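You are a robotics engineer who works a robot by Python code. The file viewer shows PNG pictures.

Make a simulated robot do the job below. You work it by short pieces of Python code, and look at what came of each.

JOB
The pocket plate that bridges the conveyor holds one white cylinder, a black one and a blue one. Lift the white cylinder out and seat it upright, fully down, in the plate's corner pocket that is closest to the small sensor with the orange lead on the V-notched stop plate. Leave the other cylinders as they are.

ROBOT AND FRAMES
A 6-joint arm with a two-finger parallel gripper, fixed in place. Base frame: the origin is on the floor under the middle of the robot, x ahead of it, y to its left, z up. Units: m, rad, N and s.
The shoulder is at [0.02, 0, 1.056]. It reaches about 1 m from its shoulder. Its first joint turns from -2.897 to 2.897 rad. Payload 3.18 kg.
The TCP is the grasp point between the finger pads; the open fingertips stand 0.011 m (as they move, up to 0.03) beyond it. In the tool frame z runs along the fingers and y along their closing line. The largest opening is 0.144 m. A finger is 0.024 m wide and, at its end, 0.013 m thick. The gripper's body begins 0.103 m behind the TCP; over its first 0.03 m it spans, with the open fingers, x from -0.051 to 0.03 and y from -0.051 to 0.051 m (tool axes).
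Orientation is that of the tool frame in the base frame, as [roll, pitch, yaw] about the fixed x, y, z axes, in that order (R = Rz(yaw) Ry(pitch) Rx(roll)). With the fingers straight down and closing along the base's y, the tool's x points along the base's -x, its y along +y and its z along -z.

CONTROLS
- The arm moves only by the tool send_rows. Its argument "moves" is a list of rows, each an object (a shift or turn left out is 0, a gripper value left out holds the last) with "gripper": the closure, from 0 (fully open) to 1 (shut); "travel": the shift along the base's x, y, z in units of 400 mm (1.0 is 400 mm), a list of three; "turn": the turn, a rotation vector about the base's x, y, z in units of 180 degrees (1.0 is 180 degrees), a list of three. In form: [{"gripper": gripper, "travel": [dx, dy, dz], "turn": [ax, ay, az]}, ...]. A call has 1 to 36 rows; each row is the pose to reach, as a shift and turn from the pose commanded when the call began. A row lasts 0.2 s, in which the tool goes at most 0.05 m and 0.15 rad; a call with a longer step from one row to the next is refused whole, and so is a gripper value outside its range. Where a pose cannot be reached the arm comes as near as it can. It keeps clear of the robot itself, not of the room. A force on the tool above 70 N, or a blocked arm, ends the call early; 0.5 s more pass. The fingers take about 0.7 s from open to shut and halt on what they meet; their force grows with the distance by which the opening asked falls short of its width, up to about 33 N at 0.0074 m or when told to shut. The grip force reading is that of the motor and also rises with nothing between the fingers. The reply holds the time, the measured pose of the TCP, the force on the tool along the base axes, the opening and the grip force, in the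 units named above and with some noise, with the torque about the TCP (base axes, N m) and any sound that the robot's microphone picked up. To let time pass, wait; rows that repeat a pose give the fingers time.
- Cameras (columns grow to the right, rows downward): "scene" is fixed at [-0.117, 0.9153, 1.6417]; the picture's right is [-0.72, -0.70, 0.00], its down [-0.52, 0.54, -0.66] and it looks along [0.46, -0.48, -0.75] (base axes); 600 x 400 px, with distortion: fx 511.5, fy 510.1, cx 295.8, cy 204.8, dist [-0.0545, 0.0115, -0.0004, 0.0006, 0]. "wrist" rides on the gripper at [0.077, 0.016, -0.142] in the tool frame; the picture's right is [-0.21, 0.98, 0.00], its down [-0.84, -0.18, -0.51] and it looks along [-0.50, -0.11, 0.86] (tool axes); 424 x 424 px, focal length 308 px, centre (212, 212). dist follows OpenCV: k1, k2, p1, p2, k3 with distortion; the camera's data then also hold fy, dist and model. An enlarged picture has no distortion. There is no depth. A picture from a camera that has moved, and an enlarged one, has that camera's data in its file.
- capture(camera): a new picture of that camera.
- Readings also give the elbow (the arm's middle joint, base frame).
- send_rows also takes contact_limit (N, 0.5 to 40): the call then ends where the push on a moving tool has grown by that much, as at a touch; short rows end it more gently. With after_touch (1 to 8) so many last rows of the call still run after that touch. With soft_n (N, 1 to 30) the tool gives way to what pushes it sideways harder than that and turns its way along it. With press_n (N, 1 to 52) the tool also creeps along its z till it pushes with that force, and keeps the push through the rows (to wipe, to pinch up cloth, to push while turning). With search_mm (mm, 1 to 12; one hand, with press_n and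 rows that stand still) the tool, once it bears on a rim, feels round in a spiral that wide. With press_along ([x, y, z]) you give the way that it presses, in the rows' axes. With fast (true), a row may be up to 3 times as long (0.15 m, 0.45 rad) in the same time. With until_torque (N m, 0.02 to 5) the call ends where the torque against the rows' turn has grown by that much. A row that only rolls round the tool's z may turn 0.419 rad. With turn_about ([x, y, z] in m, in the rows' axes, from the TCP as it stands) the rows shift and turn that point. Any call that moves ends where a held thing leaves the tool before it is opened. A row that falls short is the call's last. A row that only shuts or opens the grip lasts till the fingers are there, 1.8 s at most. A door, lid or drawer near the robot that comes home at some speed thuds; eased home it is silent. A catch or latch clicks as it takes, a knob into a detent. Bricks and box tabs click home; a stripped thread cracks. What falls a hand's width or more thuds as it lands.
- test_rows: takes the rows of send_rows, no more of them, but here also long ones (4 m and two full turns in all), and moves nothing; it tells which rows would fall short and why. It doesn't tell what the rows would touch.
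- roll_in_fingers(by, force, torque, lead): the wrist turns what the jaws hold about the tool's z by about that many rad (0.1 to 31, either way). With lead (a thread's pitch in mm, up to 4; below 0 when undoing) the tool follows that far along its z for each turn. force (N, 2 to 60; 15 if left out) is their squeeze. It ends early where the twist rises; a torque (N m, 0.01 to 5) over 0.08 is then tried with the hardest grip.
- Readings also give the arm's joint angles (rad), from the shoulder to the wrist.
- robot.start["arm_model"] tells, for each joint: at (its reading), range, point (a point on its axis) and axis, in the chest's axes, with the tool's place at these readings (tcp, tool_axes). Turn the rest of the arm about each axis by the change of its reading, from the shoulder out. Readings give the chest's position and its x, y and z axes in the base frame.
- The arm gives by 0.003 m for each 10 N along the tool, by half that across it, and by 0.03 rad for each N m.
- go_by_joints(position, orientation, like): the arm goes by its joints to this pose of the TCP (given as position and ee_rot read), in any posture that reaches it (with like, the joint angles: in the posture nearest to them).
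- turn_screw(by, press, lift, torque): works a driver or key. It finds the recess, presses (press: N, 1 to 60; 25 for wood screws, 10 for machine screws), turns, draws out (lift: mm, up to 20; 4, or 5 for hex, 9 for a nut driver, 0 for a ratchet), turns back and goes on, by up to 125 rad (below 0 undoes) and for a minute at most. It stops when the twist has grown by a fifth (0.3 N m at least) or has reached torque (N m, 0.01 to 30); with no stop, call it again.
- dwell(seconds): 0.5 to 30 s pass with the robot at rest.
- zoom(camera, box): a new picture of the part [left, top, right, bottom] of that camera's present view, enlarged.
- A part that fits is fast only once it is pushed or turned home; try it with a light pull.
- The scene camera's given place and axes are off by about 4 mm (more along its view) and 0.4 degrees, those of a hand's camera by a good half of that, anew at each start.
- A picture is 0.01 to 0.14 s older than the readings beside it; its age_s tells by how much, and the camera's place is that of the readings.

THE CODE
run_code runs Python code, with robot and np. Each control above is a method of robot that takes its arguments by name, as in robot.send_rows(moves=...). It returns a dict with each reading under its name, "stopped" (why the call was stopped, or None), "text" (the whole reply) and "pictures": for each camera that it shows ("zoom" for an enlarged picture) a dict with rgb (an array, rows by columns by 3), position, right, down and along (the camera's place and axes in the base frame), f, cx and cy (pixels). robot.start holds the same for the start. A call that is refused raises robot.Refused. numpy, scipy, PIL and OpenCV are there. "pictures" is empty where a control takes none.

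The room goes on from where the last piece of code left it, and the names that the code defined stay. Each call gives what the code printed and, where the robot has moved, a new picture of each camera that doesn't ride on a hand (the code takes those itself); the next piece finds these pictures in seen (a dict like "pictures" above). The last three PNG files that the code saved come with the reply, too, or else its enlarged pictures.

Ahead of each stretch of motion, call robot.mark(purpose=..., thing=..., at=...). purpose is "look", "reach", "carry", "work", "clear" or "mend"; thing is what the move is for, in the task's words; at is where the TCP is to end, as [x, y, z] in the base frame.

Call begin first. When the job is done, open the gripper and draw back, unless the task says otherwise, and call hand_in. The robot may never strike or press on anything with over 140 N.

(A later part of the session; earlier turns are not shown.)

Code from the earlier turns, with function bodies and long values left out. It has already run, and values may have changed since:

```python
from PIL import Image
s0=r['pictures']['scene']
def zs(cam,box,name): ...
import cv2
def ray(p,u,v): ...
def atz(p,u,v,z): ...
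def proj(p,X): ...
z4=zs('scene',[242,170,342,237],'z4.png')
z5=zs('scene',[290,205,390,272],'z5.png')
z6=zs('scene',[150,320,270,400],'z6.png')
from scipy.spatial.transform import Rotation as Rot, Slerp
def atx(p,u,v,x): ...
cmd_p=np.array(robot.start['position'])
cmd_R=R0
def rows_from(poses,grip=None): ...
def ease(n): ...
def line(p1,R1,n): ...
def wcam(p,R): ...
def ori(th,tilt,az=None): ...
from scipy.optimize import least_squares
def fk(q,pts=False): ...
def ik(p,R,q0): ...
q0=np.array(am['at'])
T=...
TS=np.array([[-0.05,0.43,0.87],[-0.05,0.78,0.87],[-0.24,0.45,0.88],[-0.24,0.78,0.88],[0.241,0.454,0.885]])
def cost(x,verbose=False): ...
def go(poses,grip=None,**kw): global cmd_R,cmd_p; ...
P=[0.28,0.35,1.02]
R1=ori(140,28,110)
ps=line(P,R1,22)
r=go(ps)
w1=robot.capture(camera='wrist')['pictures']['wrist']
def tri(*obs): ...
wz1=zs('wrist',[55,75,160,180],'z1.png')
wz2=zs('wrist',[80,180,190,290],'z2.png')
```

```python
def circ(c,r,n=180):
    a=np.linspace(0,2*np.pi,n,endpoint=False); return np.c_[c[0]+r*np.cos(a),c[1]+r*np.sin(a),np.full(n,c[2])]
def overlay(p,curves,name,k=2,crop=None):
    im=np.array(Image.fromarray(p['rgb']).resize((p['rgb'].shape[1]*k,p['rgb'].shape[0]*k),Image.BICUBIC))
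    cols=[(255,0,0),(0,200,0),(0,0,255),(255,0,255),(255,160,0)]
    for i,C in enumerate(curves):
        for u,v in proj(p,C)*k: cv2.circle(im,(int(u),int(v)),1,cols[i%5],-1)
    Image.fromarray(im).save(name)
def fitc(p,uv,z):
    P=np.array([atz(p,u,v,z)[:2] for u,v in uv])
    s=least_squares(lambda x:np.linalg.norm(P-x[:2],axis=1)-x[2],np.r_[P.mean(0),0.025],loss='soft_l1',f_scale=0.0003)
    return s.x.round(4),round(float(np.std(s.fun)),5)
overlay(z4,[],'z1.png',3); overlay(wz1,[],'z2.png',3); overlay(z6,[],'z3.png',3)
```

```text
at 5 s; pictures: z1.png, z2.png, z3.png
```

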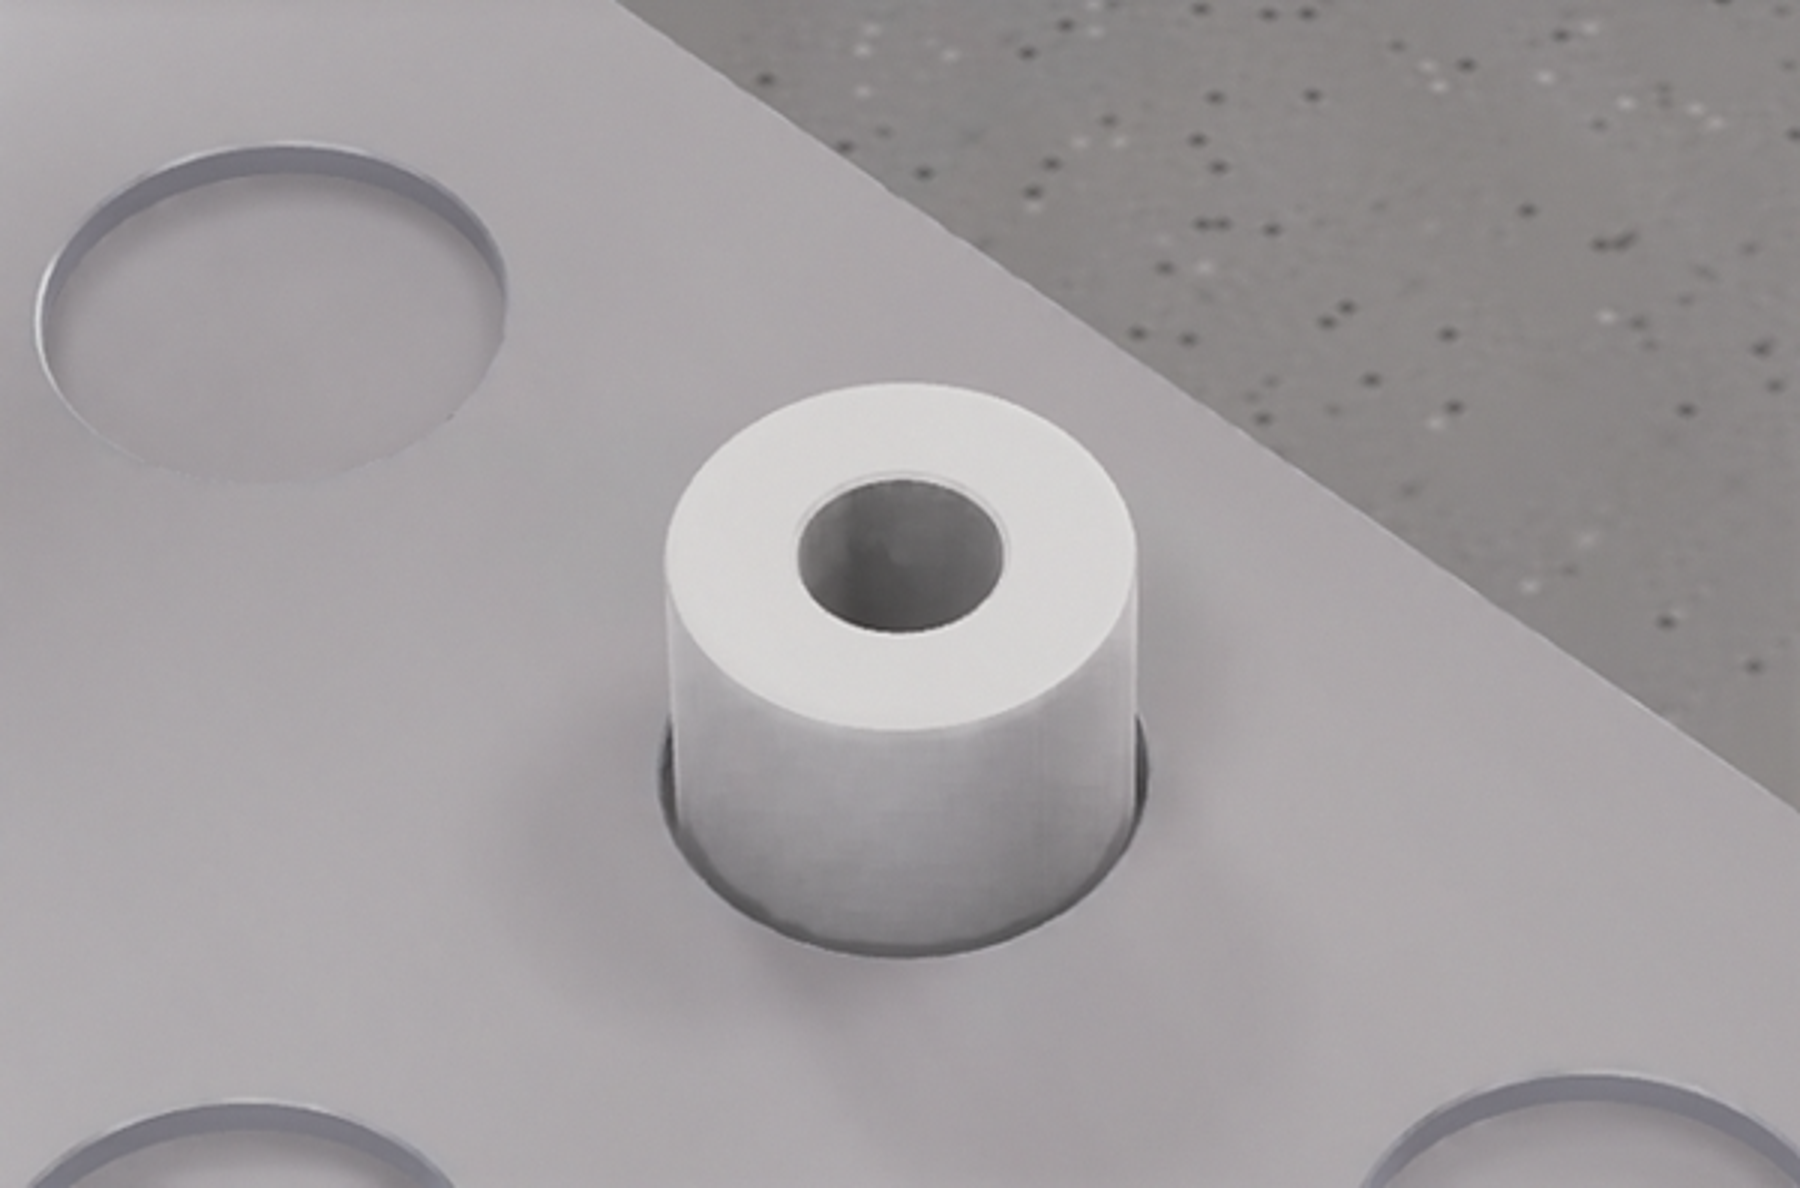

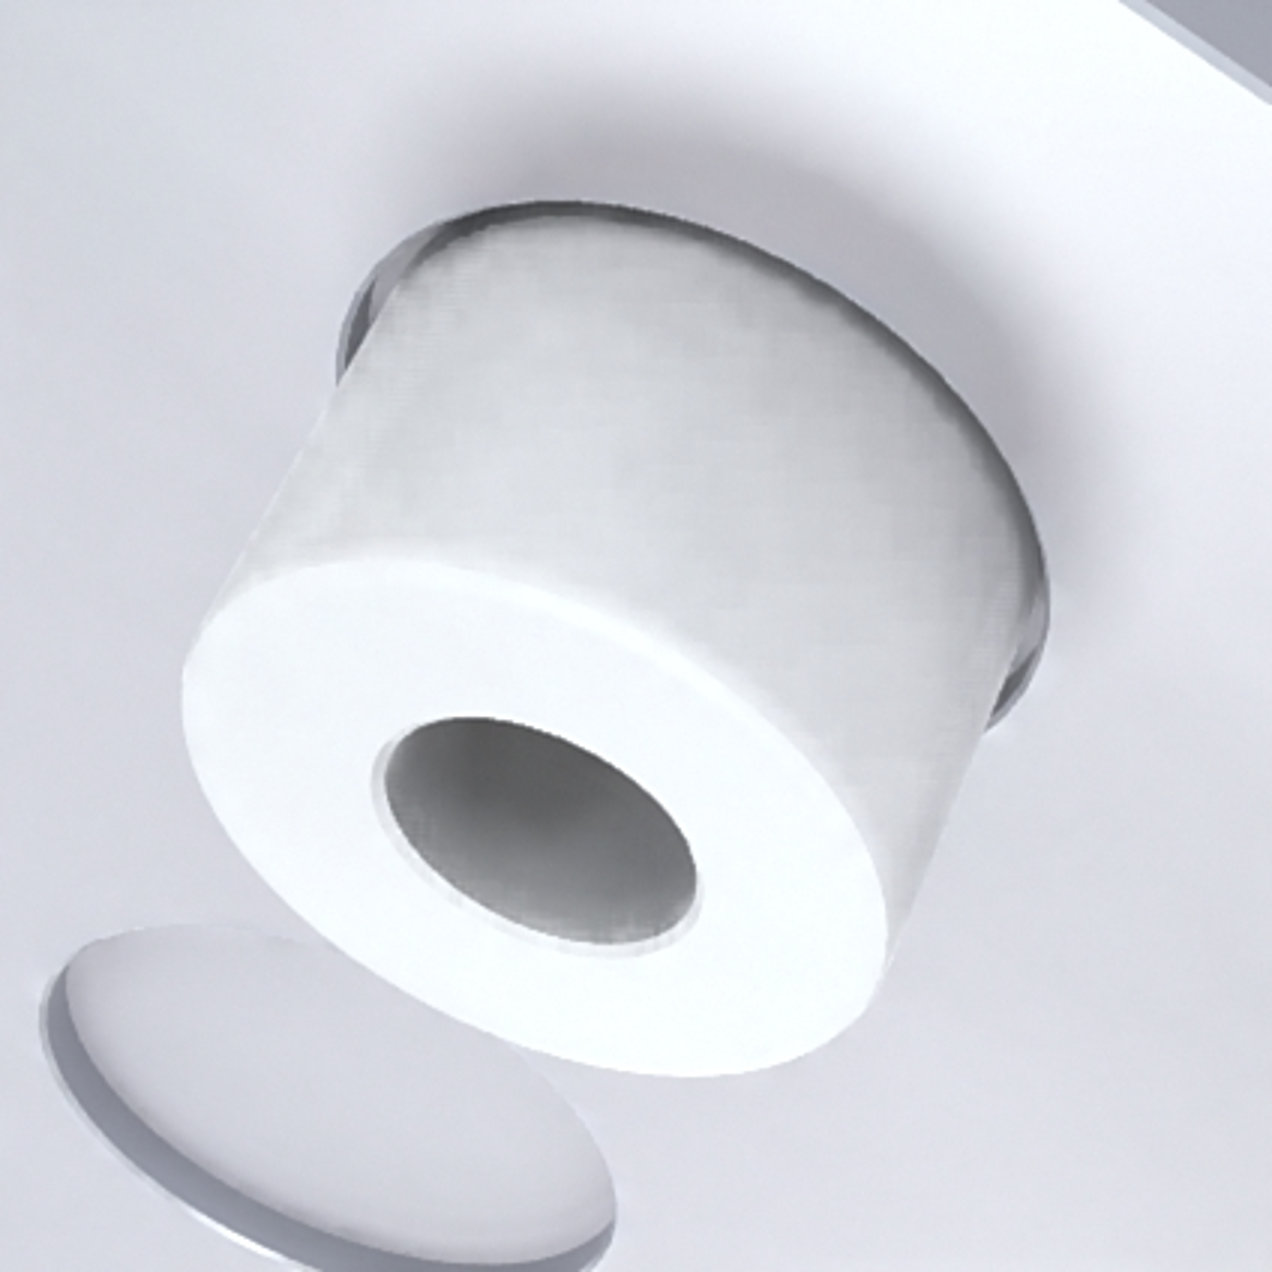

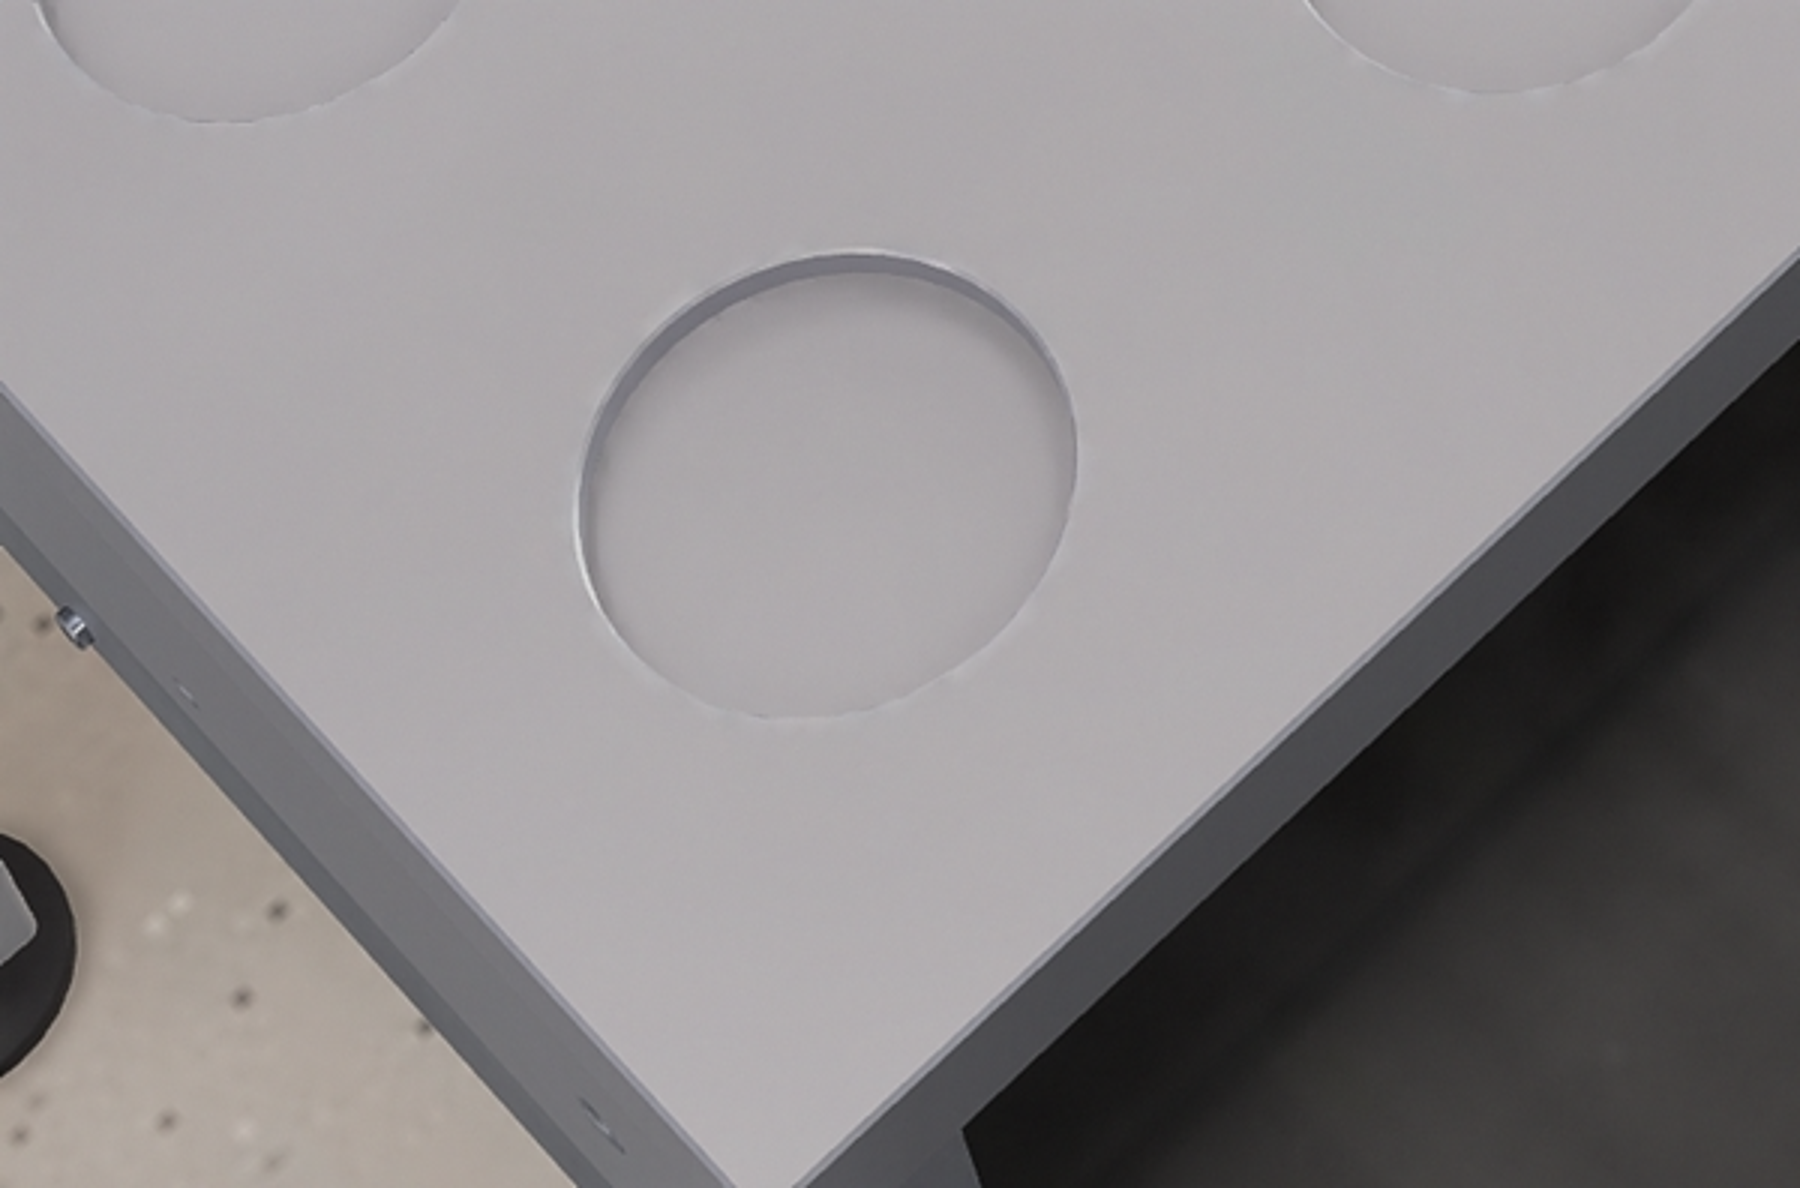

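```python
A=lambda l:np.array(l)/3
s_top=A([(666,560),(900,382),(1137,555),(900,730),(735,432),(1070,435),(1070,678),(735,682)])
s_hole=A([(798,558),(901,476),(1004,555),(900,633)])
s_pk=A([(658,775),(690,862),(780,932),(900,958),(1030,928),(1120,852),(1150,770)])
w_top=A([(182,690),(230,825),(400,985),(560,1057),(700,1077),(820,1045),(887,940),(240,592)])
w_hole=A([(385,778),(480,716),(600,756),(697,878),(620,947),(470,902)])
w_pk=A([(337,355),(385,255),(560,200),(750,246),(920,355),(1020,490),(1050,610),(1015,705)])
s_t=A([(574,515),(640,345),(855,248),(1010,303),(1079,450),(1020,612),(800,718),(640,660)])
s_00=A([(35,320),(120,188),(285,140),(450,192),(509,295),(452,417),(265,484),(100,437)])
for z in (0.895,0.898,0.901):
    print(z,'s_pk',fitc(z4,s_pk,z),'w_pk',fitc(wz1,w_pk,z),'target',fitc(z6,s_t,z),'p00',fitc(z4,s_00,z))
for z in (0.93,0.933,0.936):
    print(z,'s',fitc(z4,s_top,z),fitc(z4,s_hole,z),'w',fitc(wz1,w_top,z),fitc(wz1,w_hole,z))
qn=np.array(r['joint angles'])
for th,tl in [(90,28),(95,30),(100,30),(85,27)]:
    Rg=ori(th,tl,th); q=qn; print(th,tl)
    for P in ([0.335,0.43,0.99],[0.335,0.455,0.935],[0.335,0.455,0.97],[0.285,0.6,0.98],[0.233,0.754,0.97],[0.233,0.754,0.935],[0.233,0.70,1.03]):
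        q,e=ik(np.array(P),Rg,q); print('  ',P,q.round(2),round(e,4))
```

```text
0.895 s_pk (array([0.3353, 0.4612, 0.0267]), 0.00016) w_pk (array([0.3354, 0.4674, 0.0278]), 8e-05) target (array([0.2319, 0.7614, 0.0269]), 7e-05) p00 (array([0.435 , 0.4624, 0.027 ]), 8e-05)
0.898 s_pk (array([0.3335, 0.463 , 0.0266]), 0.00016) w_pk (array([0.3356, 0.4641, 0.0274]), 8e-05) target (array([0.2305, 0.762 , 0.0268]), 7e-05) p00 (array([0.4328, 0.4642, 0.0269]), 8e-05)
0.901 s_pk (array([0.3317, 0.4649, 0.0265]), 0.00016) w_pk (array([0.3358, 0.4609, 0.0271]), 8e-05) target (array([0.2291, 0.7627, 0.0267]), 7e-05) p00 (array([0.4306, 0.466 , 0.0268]), 8e-05)
0.93 s (array([0.3352, 0.4614, 0.025 ]), 0.0001) (array([0.3352, 0.4614, 0.0111]), 0.00014) w (array([0.3354, 0.468 , 0.0256]), 0.00025) (array([0.3354, 0.468 , 0.0115]), 9e-05)
0.933 s (array([0.3333, 0.4633, 0.0248]), 0.0001) (array([0.3333, 0.4633, 0.011 ]), 0.00014) w (array([0.3356, 0.4641, 0.0252]), 0.00024) (array([0.3356, 0.4641, 0.0113]), 9e-05)
0.936 s (array([0.3314, 0.4652, 0.0247]), 0.0001) (array([0.3314, 0.4653, 0.011 ]), 0.00013) w (array([0.3358, 0.4602, 0.0248]), 0.00024) (array([0.3358, 0.4602, 0.0111]), 9e-05)
90 28
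   [0.335, 0.43, 0.99] [-0.77  0.32  0.    1.97  0.64  0.6  -1.29] 0.0
   [0.335, 0.455, 0.935] [-0.81  0.44  0.    1.97  0.77  0.49 -1.41] 0.0
   [0.335, 0.455, 0.97] [-0.81  0.39  0.    1.93  0.66  0.55 -1.29] 0.0
   [0.285, 0.6, 0.98] [-1.06  0.56  0.    1.59  0.42  0.59 -0.81] 0.0
   [0.233, 0.754, 0.97] [-1.24  0.9   0.    0.98  0.21  0.81 -0.44] 0.0
   [0.233, 0.754, 0.935] [-1.24  0.93  0.    1.03  0.23  0.73 -0.46] 0.0
   [0.233, 0.7, 1.03] [-1.22  0.7   0.    1.19  0.23  0.8  -0.48] 0.0
95 30
   [0.335, 0.43, 0.99] [-0.74  0.33  0.    1.96  0.73  0.64 -1.47] 0.0
   [0.335, 0.455, 0.935] [-0.78  0.46  0.    1.96  0.86  0.53 -1.59] 0.0
   [0.335, 0.455, 0.97] [-0.78  0.4   0.    1.93  0.75  0.6  -1.47] 0.0
   [0.285, 0.6, 0.98] [-1.04  0.57  0.    1.6   0.54  0.6  -1.01] 0.0
   [0.233, 0.754, 0.97] [-1.22  0.89  0.    1.01  0.3   0.78 -0.6 ] 0.0
   [0.233, 0.754, 0.935] [-1.22  0.92  0.    1.06  0.33  0.71 -0.64] 0.0
   [0.233, 0.7, 1.03] [-1.19  0.69  0.    1.22  0.32  0.79 -0.64] 0.0
100 30
   [0.335, 0.43, 0.99] [-0.72  0.35  0.    1.93  0.72  0.7  -1.55] 0.0
   [0.335, 0.455, 0.935] [-0.76  0.47  0.    1.93  0.83  0.6  -1.65] 0.0
   [0.335, 0.455, 0.97] [-0.76  0.42  0.    1.9   0.75  0.66 -1.54] 0.0
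   [0.285, 0.6, 0.98] [-1.02  0.58  0.    1.57  0.57  0.66 -1.12] 0.0
   [0.233, 0.754, 0.97] [-1.21  0.91  0.    0.97  0.35  0.83 -0.72] 0.0
   [0.233, 0.754, 0.935] [-1.21  0.94  0.    1.02  0.38  0.76 -0.76] 0.0
   [0.233, 0.7, 1.03] [-1.18  0.71  0.    1.18  0.37  0.83 -0.76] 0.0
85 27
   [0.335, 0.43, 0.99] [-0.79  0.31  0.    1.98  0.58  0.56 -1.14] 0.0
   [0.335, 0.455, 0.935] [-0.83  0.43  0.    1.98  0.7   0.44 -1.25] 0.0
   [0.335, 0.455, 0.97] [-0.83  0.38  0.    1.94  0.59  0.51 -1.13] 0.0
   [0.285, 0.6, 0.98] [-1.08  0.56  0.    1.59  0.33  0.58 -0.64] 0.0
   [0.233, 0.754, 0.97] [-1.26  0.9   0.    0.97  0.14  0.81 -0.29] 0.0
   [0.233, 0.754, 0.935] [-1.26  0.93  0.    1.02  0.15  0.74 -0.31] 0.0
   [0.233, 0.7, 1.03] [-1.23  0.7   0.    1.18  0.16  0.81 -0.33] 0.0
at 5 s; pictures: none, as the robot has not moved
```

```python
Rg=ori(90,28,90); zt=Rg.apply([0,0,1])
G=np.array([0.3355,0.454,0.937]); Ppre=G-0.055*zt
robot.mark(purpose='reach',thing='white cylinder',at=Ppre.tolist())
ps=line(Ppre,Rg,8)
r=go(ps,np.linspace(0.1,0.45,8))
w2=robot.capture(camera='wrist')['pictures']['wrist']; r2=r
overlay(w2,[circ([0.3355,0.4625,0.933],0.025,60),circ([0.3355,0.5625,0.900],0.0268,40),circ([0.233,0.7625,0.900],0.0268,30)],'w2.png',3)
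sz=zs('scene',[235,120,385,240],'z1.png')
```

```text
clock: 7.2
position: [0.337, 0.43, 0.985]
ee_rot: [3.138, 0.49, -1.577]
wrist_force: [0.1, 0.2, -1.0]
ft_torque: [-0.01, 0.0, 0.01]
grip_width: 0.0789
gripper_force: 0.0
joint angles: [-0.766, 0.328, 0.0, 1.974, 0.658, 0.588, -1.309]
elbow: [0.1397, 0.1116, 1.4142]
joints allow a turn about the tool's z of: [4.189, -1.571]
chest position: [-0.001, -0.0001, 1.0568]
chest axes: [[1.0, 0.0, 0.0], [0.0, 1.0, 0.0], [0.0, 0.0, 1.0]]
(396, 600, 3) {'position': array([-0.117 ,  0.9153,  1.6417]), 'right': array([-0.7161, -0.698 ,  0.    ]), 'down': array([-0.522 ,  0.5355, -0.6638]), 'along': array([ 0.4634, -0.4754, -0.7479]), 'f': 1678.1, 'cx': 253.3, 'cy': 279.6, 'age_s': 0.092}
at 7 s; pictures: scene, w2.png, z1.png
```

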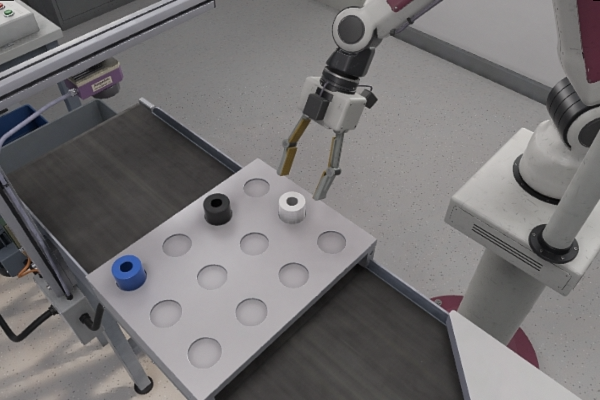

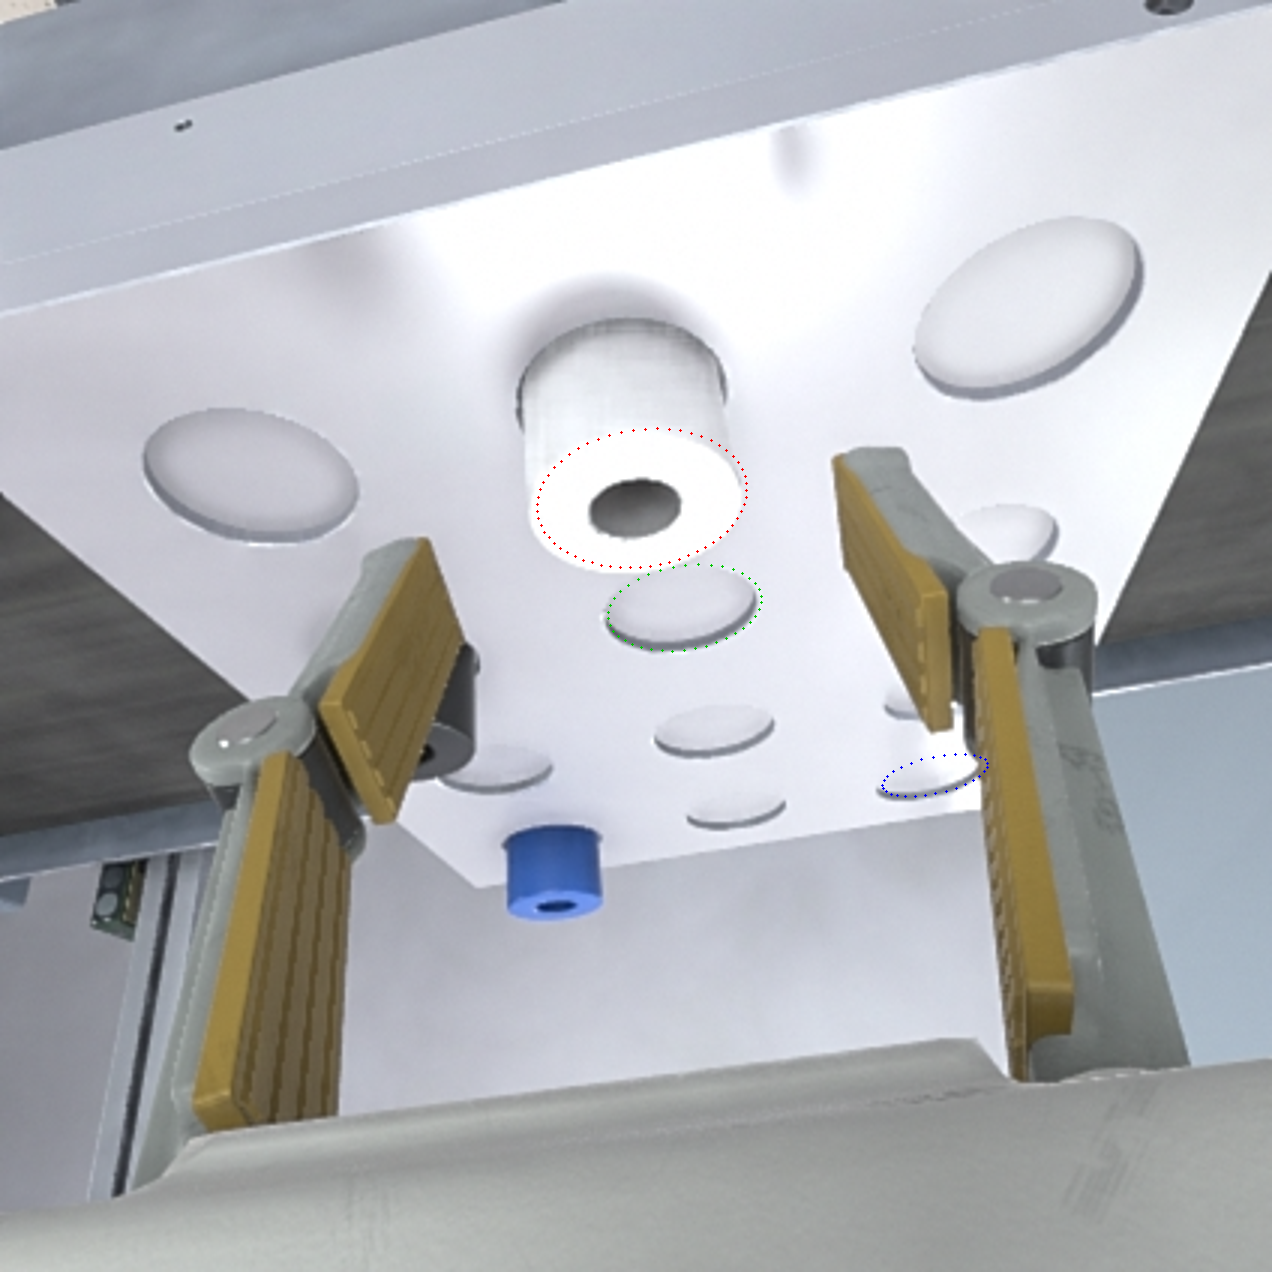

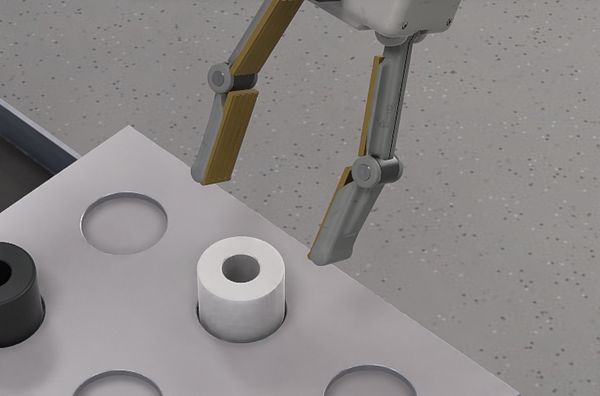

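```python
def pose(r): return np.array(r['position']),Rot.from_euler('xyz',r['ee_rot'])
def toolpt(p,r,u,v,y):
    P,R=pose(r); o,d=ray(p,u,v); o=R.inv().apply(o-P); d=R.inv().apply(d); return o+d*(y-o[1])/d[1]
for n,(u,v),y in [('L tip near',(429,539),-.0395),('L tip far',(464,643),-.0395),('R tip near',(833,458),.0395),('R tip far',(843,565),.0395),('L base near',(339,704),-.0395),('L base far',(394,818),-.0395),('R base near',(922,598),.0395),('R base far',(928,729),.0395)]:
    print(n,toolpt(w2,r2,u/3,v/3,y).round(4))
wz=zs('wrist',[160,95,266,201],'z1.png')
overlay(wz,[],'z1.png',3)
P,R=pose(r2)
tips=np.array([P+R.apply([x,y,z]) for x in(-.012,.012) for y in (-.0395,.0395) for z in (0.027,)])
overlay(sz,[tips],'z2.png',3)
print(proj(sz,tips)*3)
```

```text
L tip near [ 0.0118 -0.0395  0.0263]
L tip far [-0.0124 -0.0395  0.0248]
R tip near [0.0184 0.0395 0.0093]
R tip far [-0.0038  0.0395  0.0116]
L base near [ 0.0145 -0.0395 -0.0359]
L base far [-0.0079 -0.0395 -0.0351]
R base near [ 0.0222  0.0395 -0.049 ]
R base far [ 0.0018  0.0395 -0.0476]
(424, 424, 3) {'position': array([0.3193, 0.2924, 1.0751]), 'right': array([-0.9766,  0.1886,  0.1032]), 'down': array([0.1865, 0.5033, 0.8437]), 'along': array([ 0.1073,  0.8433, -0.5267]), 'f': 1232.1, 'cx': 208.0, 'cy': 468.0, 'age_s': 0.101}
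[[597.10957694 537.4316188 ]
 [899.9857115  751.97446631]
 [677.26390125 523.60591784]
 [977.33047375 733.36660469]]
at 7 s; pictures: z1.png, z2.png
```

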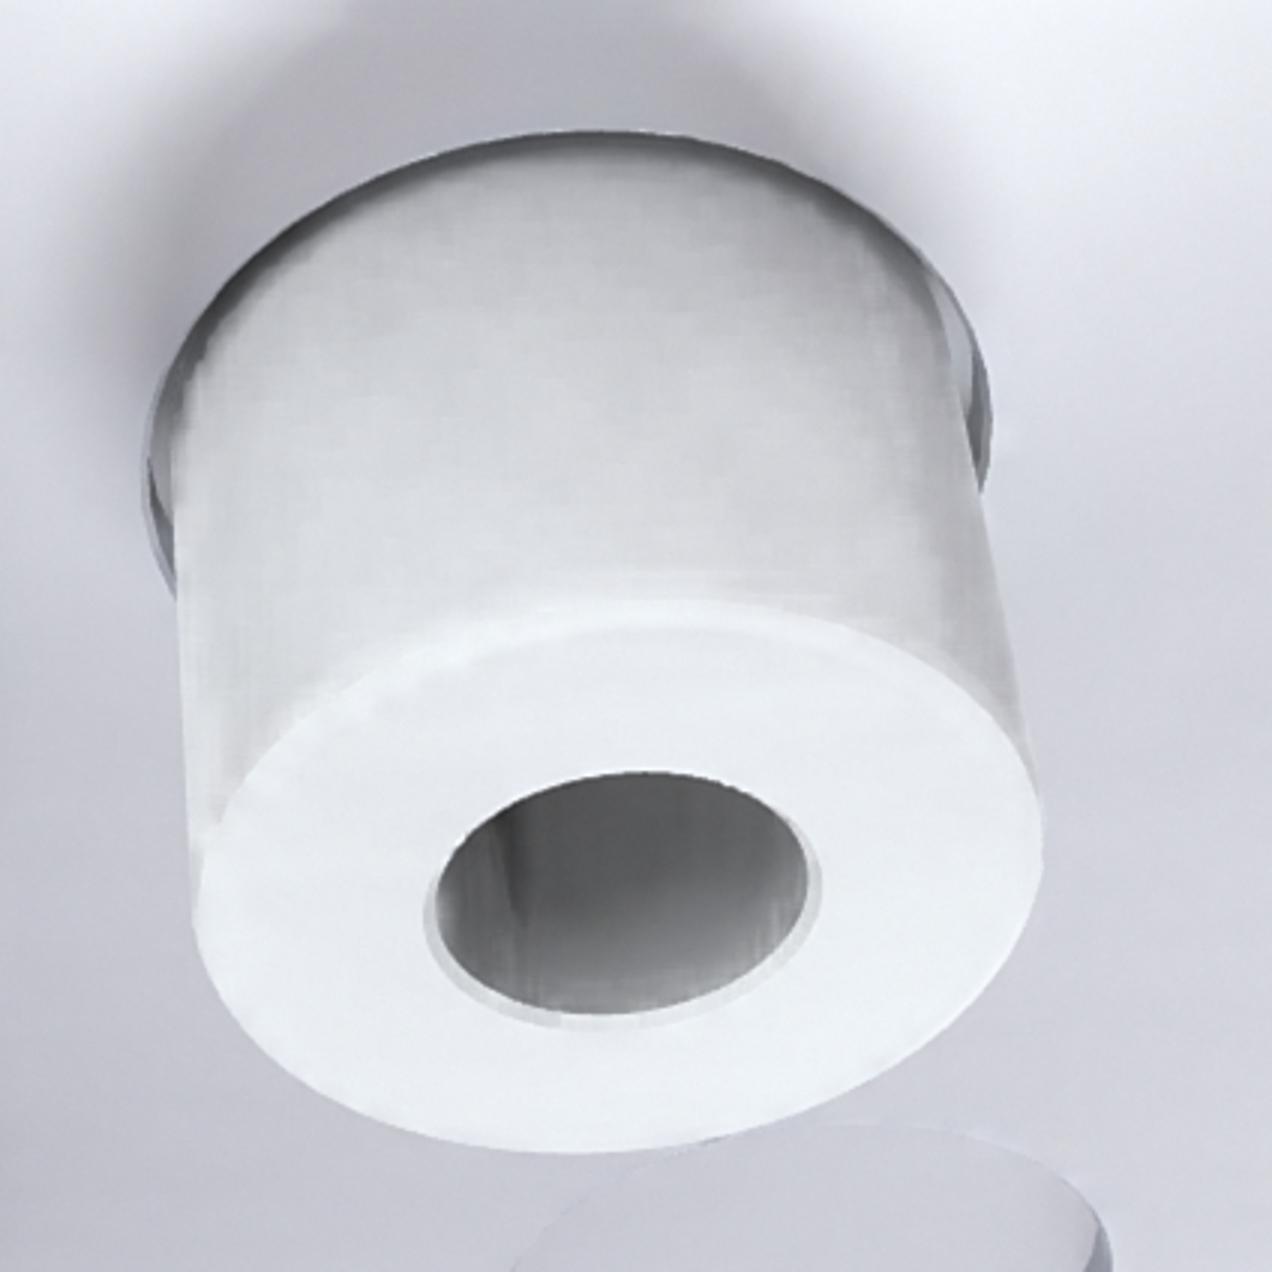

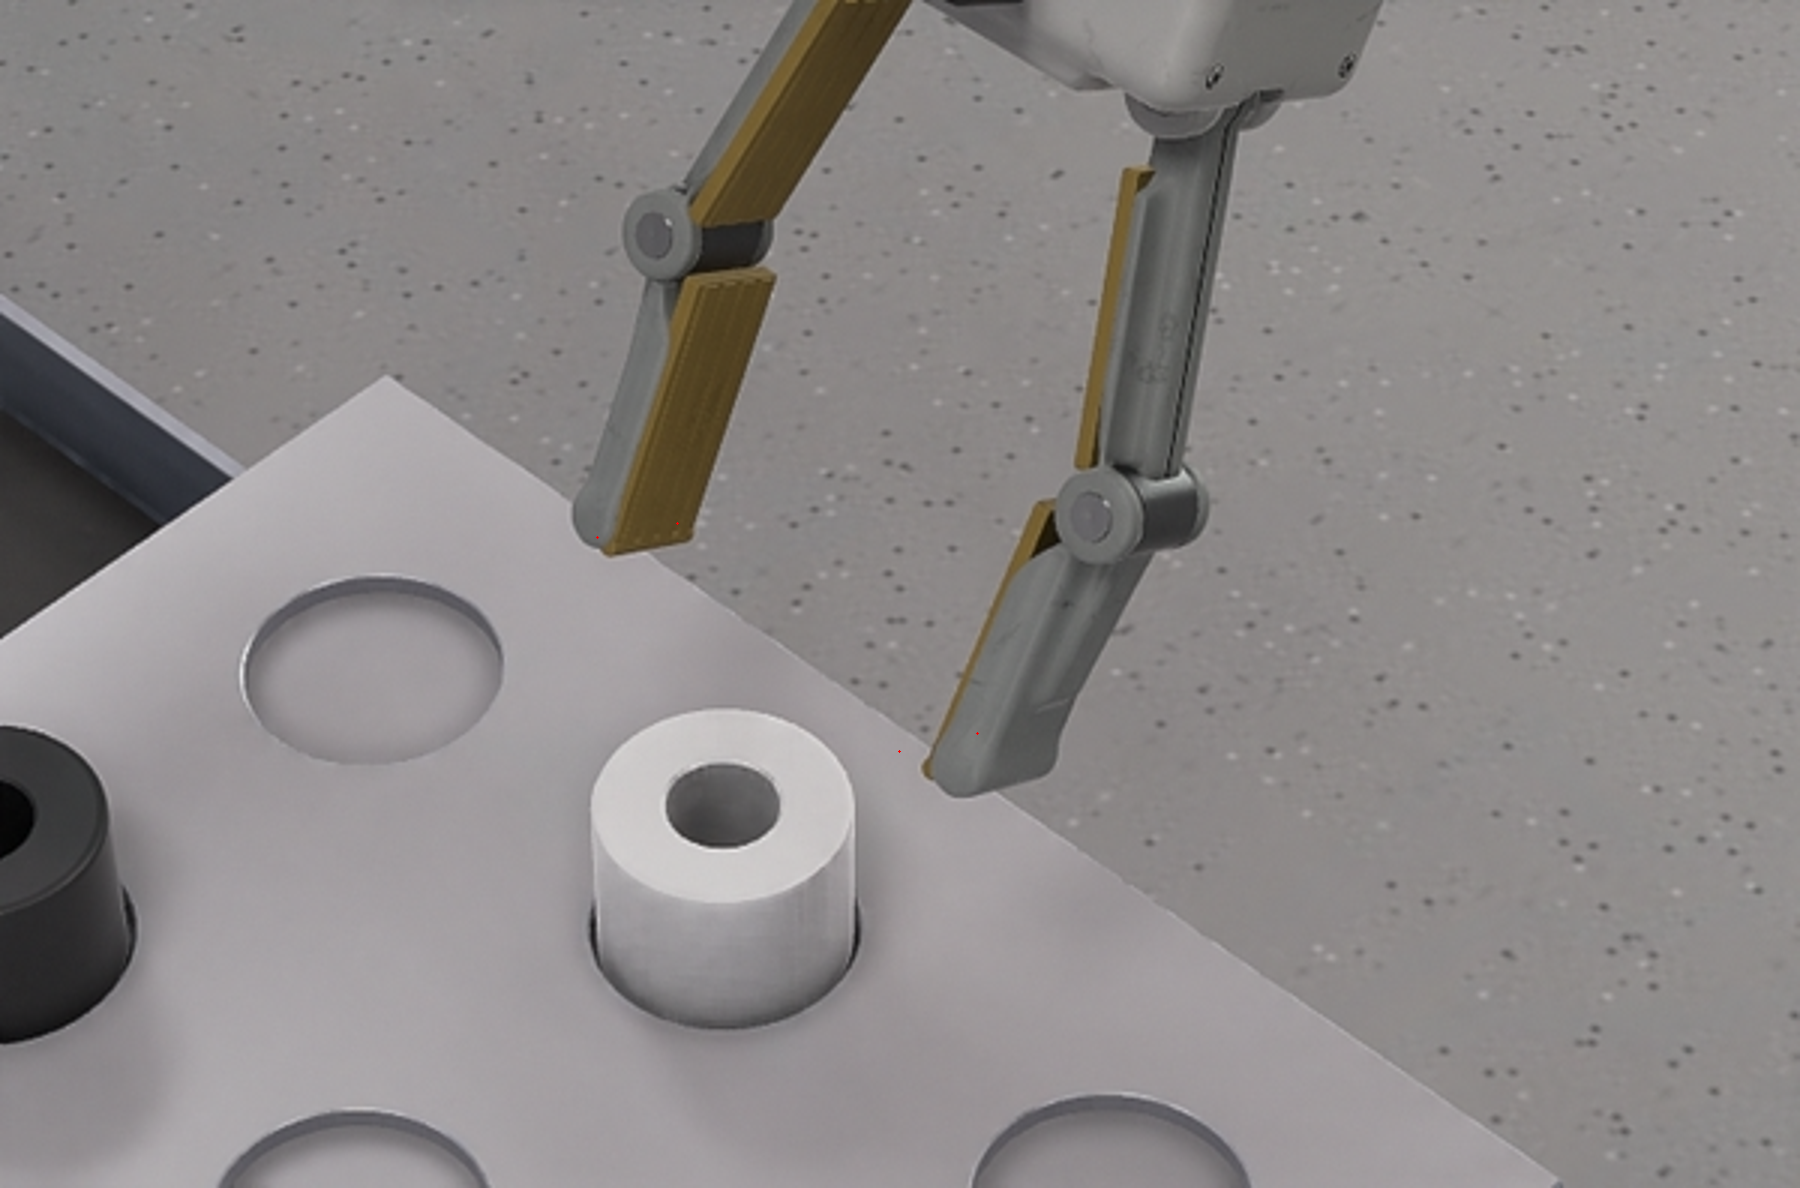

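```python
r1={'position':[0.2813,0.3508,1.0201],'ee_rot':[-2.878,0.417,-0.638]}
RS={1:r1,2:r2}
w2_top=A([(195,915),(260,1055),(400,1128),(580,1153),(800,1115),(970,1010),(1043,850)])
w2_hole=A([(435,912),(500,812),(650,771),(770,808),(810,880),(750,970),(595,1018),(480,985)])
w2_pk=A([(141,480),(200,315),(380,178),(600,129),(800,172),(930,270),(993,420),(160,570)])
# circle obs: (pic, poseid or 0 for scene, kind, (i,j), uv)
CO=[(z4,0,'top',(0,0),s_top),(z4,0,'hole',(0,0),s_hole),(z4,0,'pk',(0,0),s_pk),(z4,0,'pk',(1,0),s_00),(z6,0,'pk',(-1,3),s_t),
    (wz1,1,'top',(0,0),w_top),(wz1,1,'hole',(0,0),w_hole),(wz1,1,'pk',(0,0),w_pk),
    (wz,2,'top',(0,0),w2_top),(wz,2,'hole',(0,0),w2_hole),(wz,2,'pk',(0,0),w2_pk),
    (z5,0,'pk',(-1,0),np.array([(163.5,216),(248,150),(337,218),(252,287)])),
    (wz2,1,'pk',(-1,1),np.array([(222,77),(272,49),(381,110),(332,140)])),
    (wz2,1,'pk',(-1,2),np.array([(119,174),(152,156),(254,206),(220,225)])),
    (wz2,1,'pk',(-1,3),np.array([(161,276),(135,288.5),(70,272)])),
    (w1,1,'pk',(-1,0),np.array([(442,411),(497,377),(567,424),(513,461)])/2.5),
    (w2,2,'pk',(-1,0),A([(913,347),(1082,216),(1144,272),(975,400)])),
    (w2,2,'pk',(1,0),A([(143,462),(225,407),(359,488),(275,543)])),
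    (w2,2,'pk',(0,1),A([(605,617),(757,600),(665,652)])),
    (w2,2,'pk',(0,2),A([(654,738),(774,721),(697,757),(730,703)])),
    (w2,2,'pk',(0,3),A([(687,817),(786,804),(718,829)])),
    (w2,2,'pk',(-1,3),A([(877,789),(903,799),(960,786)])),]
# finger corner obs: (pic,cam poseid,poseid,sx,sy,base?,uv)
FO=[(w2,2,2,1,-1,0,(429,539)),(w2,2,2,-1,-1,0,(464,643)),(w2,2,2,1,1,0,(833,458)),(w2,2,2,-1,1,0,(843,565)),
    (w2,2,2,1,-1,1,(339,704)),(w2,2,2,-1,-1,1,(394,818)),(w2,2,2,1,1,1,(922,598)),(w2,2,2,-1,1,1,(928,729)),
    (sz,0,2,-1,-1,0,(612,555)),(sz,0,2,1,-1,0,(692,540)),(sz,0,2,-1,1,0,(922,771)),(sz,0,2,-1,-1,1,(700,288)),(sz,0,2,1,-1,1,(775,276)),(sz,0,2,-1,1,1,(1037,503))]
names=dict(sc=(0,6),wc=(6,12),grid=(12,18),cyl=(18,22),fin=(22,27))
def camfix(p,pid,x):
    q=dict(p)
    if pid==0: dR=Rot.from_rotvec(x[3:6]); q['position']=p['position']+x[0:3]
    else:
        P,R=pose(RS[pid]); e=x[27+6*(pid-1):33+6*(pid-1)]; eR=Rot.from_rotvec(e[3:])
        dR=eR*Rot.from_rotvec(R.apply(x[9:12])); q['position']=P+e[:3]+eR.apply(p['position']+R.apply(x[6:9])-P)
    for k in('right','down','along'): q[k]=dR.apply(p[k])
    return q
def pocket(x,i,j):
    c,s=np.cos(x[15]),np.sin(x[15]); a,b=i*x[16],j*x[17]; return np.array([x[12]+c*a-s*b,x[13]+s*a+c*b,x[14]])
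def res(x):
    out=[x[0:3]/0.004,x[3:6]/0.005,x[6:9]/0.002,x[9:12]/0.003,[(x[16]-x[17])/0.0005,(x[19]-0.025)/0.0005,(x[23]-0.0395)/0.001]]
    for k in range(len(RS)): out+= [x[27+6*k:30+6*k]/0.0005,x[30+6*k:33+6*k]/0.002]
    for p,pid,kind,(i,j),uv in CO:
        q=camfix(p,pid,x); c=pocket(x,i,j); rad={'top':x[19],'hole':x[20],'pk':x[21]}[kind]
        if kind!='pk': c[2]+=x[18]
        Pw=np.array([atz(q,u,v,c[2]) for u,v in uv]); d=Pw-c; n=np.linalg.norm(d,axis=1); dn=d/n[:,None]
        E=c+dn*rad; tg=np.c_[-dn[:,1],dn[:,0],0*n]; e0=proj(q,E); t2=proj(q,E+tg*1e-4)-e0; t2/=np.linalg.norm(t2,axis=1)[:,None]
        dd=uv-e0; out.append((dd[:,0]*t2[:,1]-dd[:,1]*t2[:,0])/0.8)
    for p,cp,pid,sx,sy,b,uv in FO:
        q=camfix(p,cp,x); P,R=pose(RS[pid]); e=x[27+6*(pid-1):33+6*(pid-1)]
        X=P+e[:3]+(Rot.from_rotvec(e[3:])*R).apply([sx*x[22],sy*(x[26] if b else x[23]),x[25] if b else x[24]])
        out.append((proj(q,X)[0]-np.array(uv)/3)/1.0)
    return np.concatenate([np.ravel(o) for o in out])
x0=np.r_[np.zeros(12),0.3355,0.4625,0.9,0,0.1,0.1,0.033,0.025,0.011,0.0268,0.011,0.0395,0.025,-0.035,0.0395,np.zeros(6*len(RS))]
s=least_squares(res,x0,x_scale=1e-3,loss='soft_l1'); X=s.x
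sd=np.sqrt(np.diag(np.linalg.inv(s.jac.T@s.jac)))
for k,(a,b) in names.items(): print(k,X[a:b].round(4),sd[a:b].round(4))
print(X[27:].round(4),np.std(s.fun),np.abs(s.fun).max()); print(pocket(X,0,0),pocket(X,-1,3))
```

```text
sc [ 0.0034  0.0003  0.0039  0.0022 -0.0048 -0.0081] [0.0032 0.0032 0.0034 0.0021 0.0019 0.0028]
wc [-0.0013 -0.0011 -0.0004  0.0013 -0.0001 -0.0012] [0.0005 0.0004 0.0019 0.0019 0.0017 0.0024]
grid [0.3368 0.4612 0.9029 0.0014 0.1    0.1   ] [0.0014 0.0012 0.0021 0.0029 0.0005 0.0005]
cyl [0.0345 0.0249 0.011  0.0269] [0.0002 0.0001 0.0001 0.0001]
fin [ 0.0115  0.0399  0.0229 -0.0333  0.0419] [0.0002 0.0003 0.0022 0.0021 0.0003]
[ 0.0009 -0.0002 -0.0001 -0.0007 -0.0002 -0.     -0.0016  0.0002  0.0001
  0.0005 -0.0007  0.0003] 0.7327249477225525 3.2034764718857325
[0.3367716  0.46118754 0.90289522] [0.2364132  0.76116876 0.90289522]
at 7 s; pictures: none, as the robot has not moved
```

```python
G=np.array([0.3368,0.4509,0.9405])
robot.mark(purpose='reach',thing='white cylinder',at=G.tolist())
r=go(line(G,Rg,5),np.linspace(0.47,0.55,5)); r3=r
w3=robot.capture(camera='wrist')['pictures']['wrist']; overlay(w3,[],'w3.png',3)
sz3=zs('scene',[242,165,342,232],'z1.png'); overlay(sz3,[],'z1.png',2)
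```

```text
clock: 8.7
position: [0.3356, 0.454, 0.939]
ee_rot: [3.135, 0.485, -1.573]
wrist_force: [0.7, 0.3, 0.2]
ft_torque: [0.0, -0.01, -0.03]
grip_width: 0.0649
gripper_force: 0.0
joint angles: [-0.803, 0.438, 0.0, 1.962, 0.752, 0.503, -1.393]
elbow: [0.1617, 0.1432, 1.3984]
joints allow a turn about the tool's z of: [4.363, -1.571]
chest position: [-0.001, -0.0001, 1.0568]
chest axes: [[1.0, 0.0, 0.0], [0.0, 1.0, 0.0], [0.0, 0.0, 1.0]]
(396, 600, 3) {'position': array([-0.117 ,  0.9153,  1.6417]), 'right': array([-0.7161, -0.698 ,  0.    ]), 'down': array([-0.522 ,  0.5355, -0.6638]), 'along': array([ 0.4634, -0.4754, -0.7479]), 'f': 3009.2, 'cx': 322.3, 'cy': 235.0, 'age_s': 0.081}
at 9 s; pictures: scene, w3.png, z1.png
```

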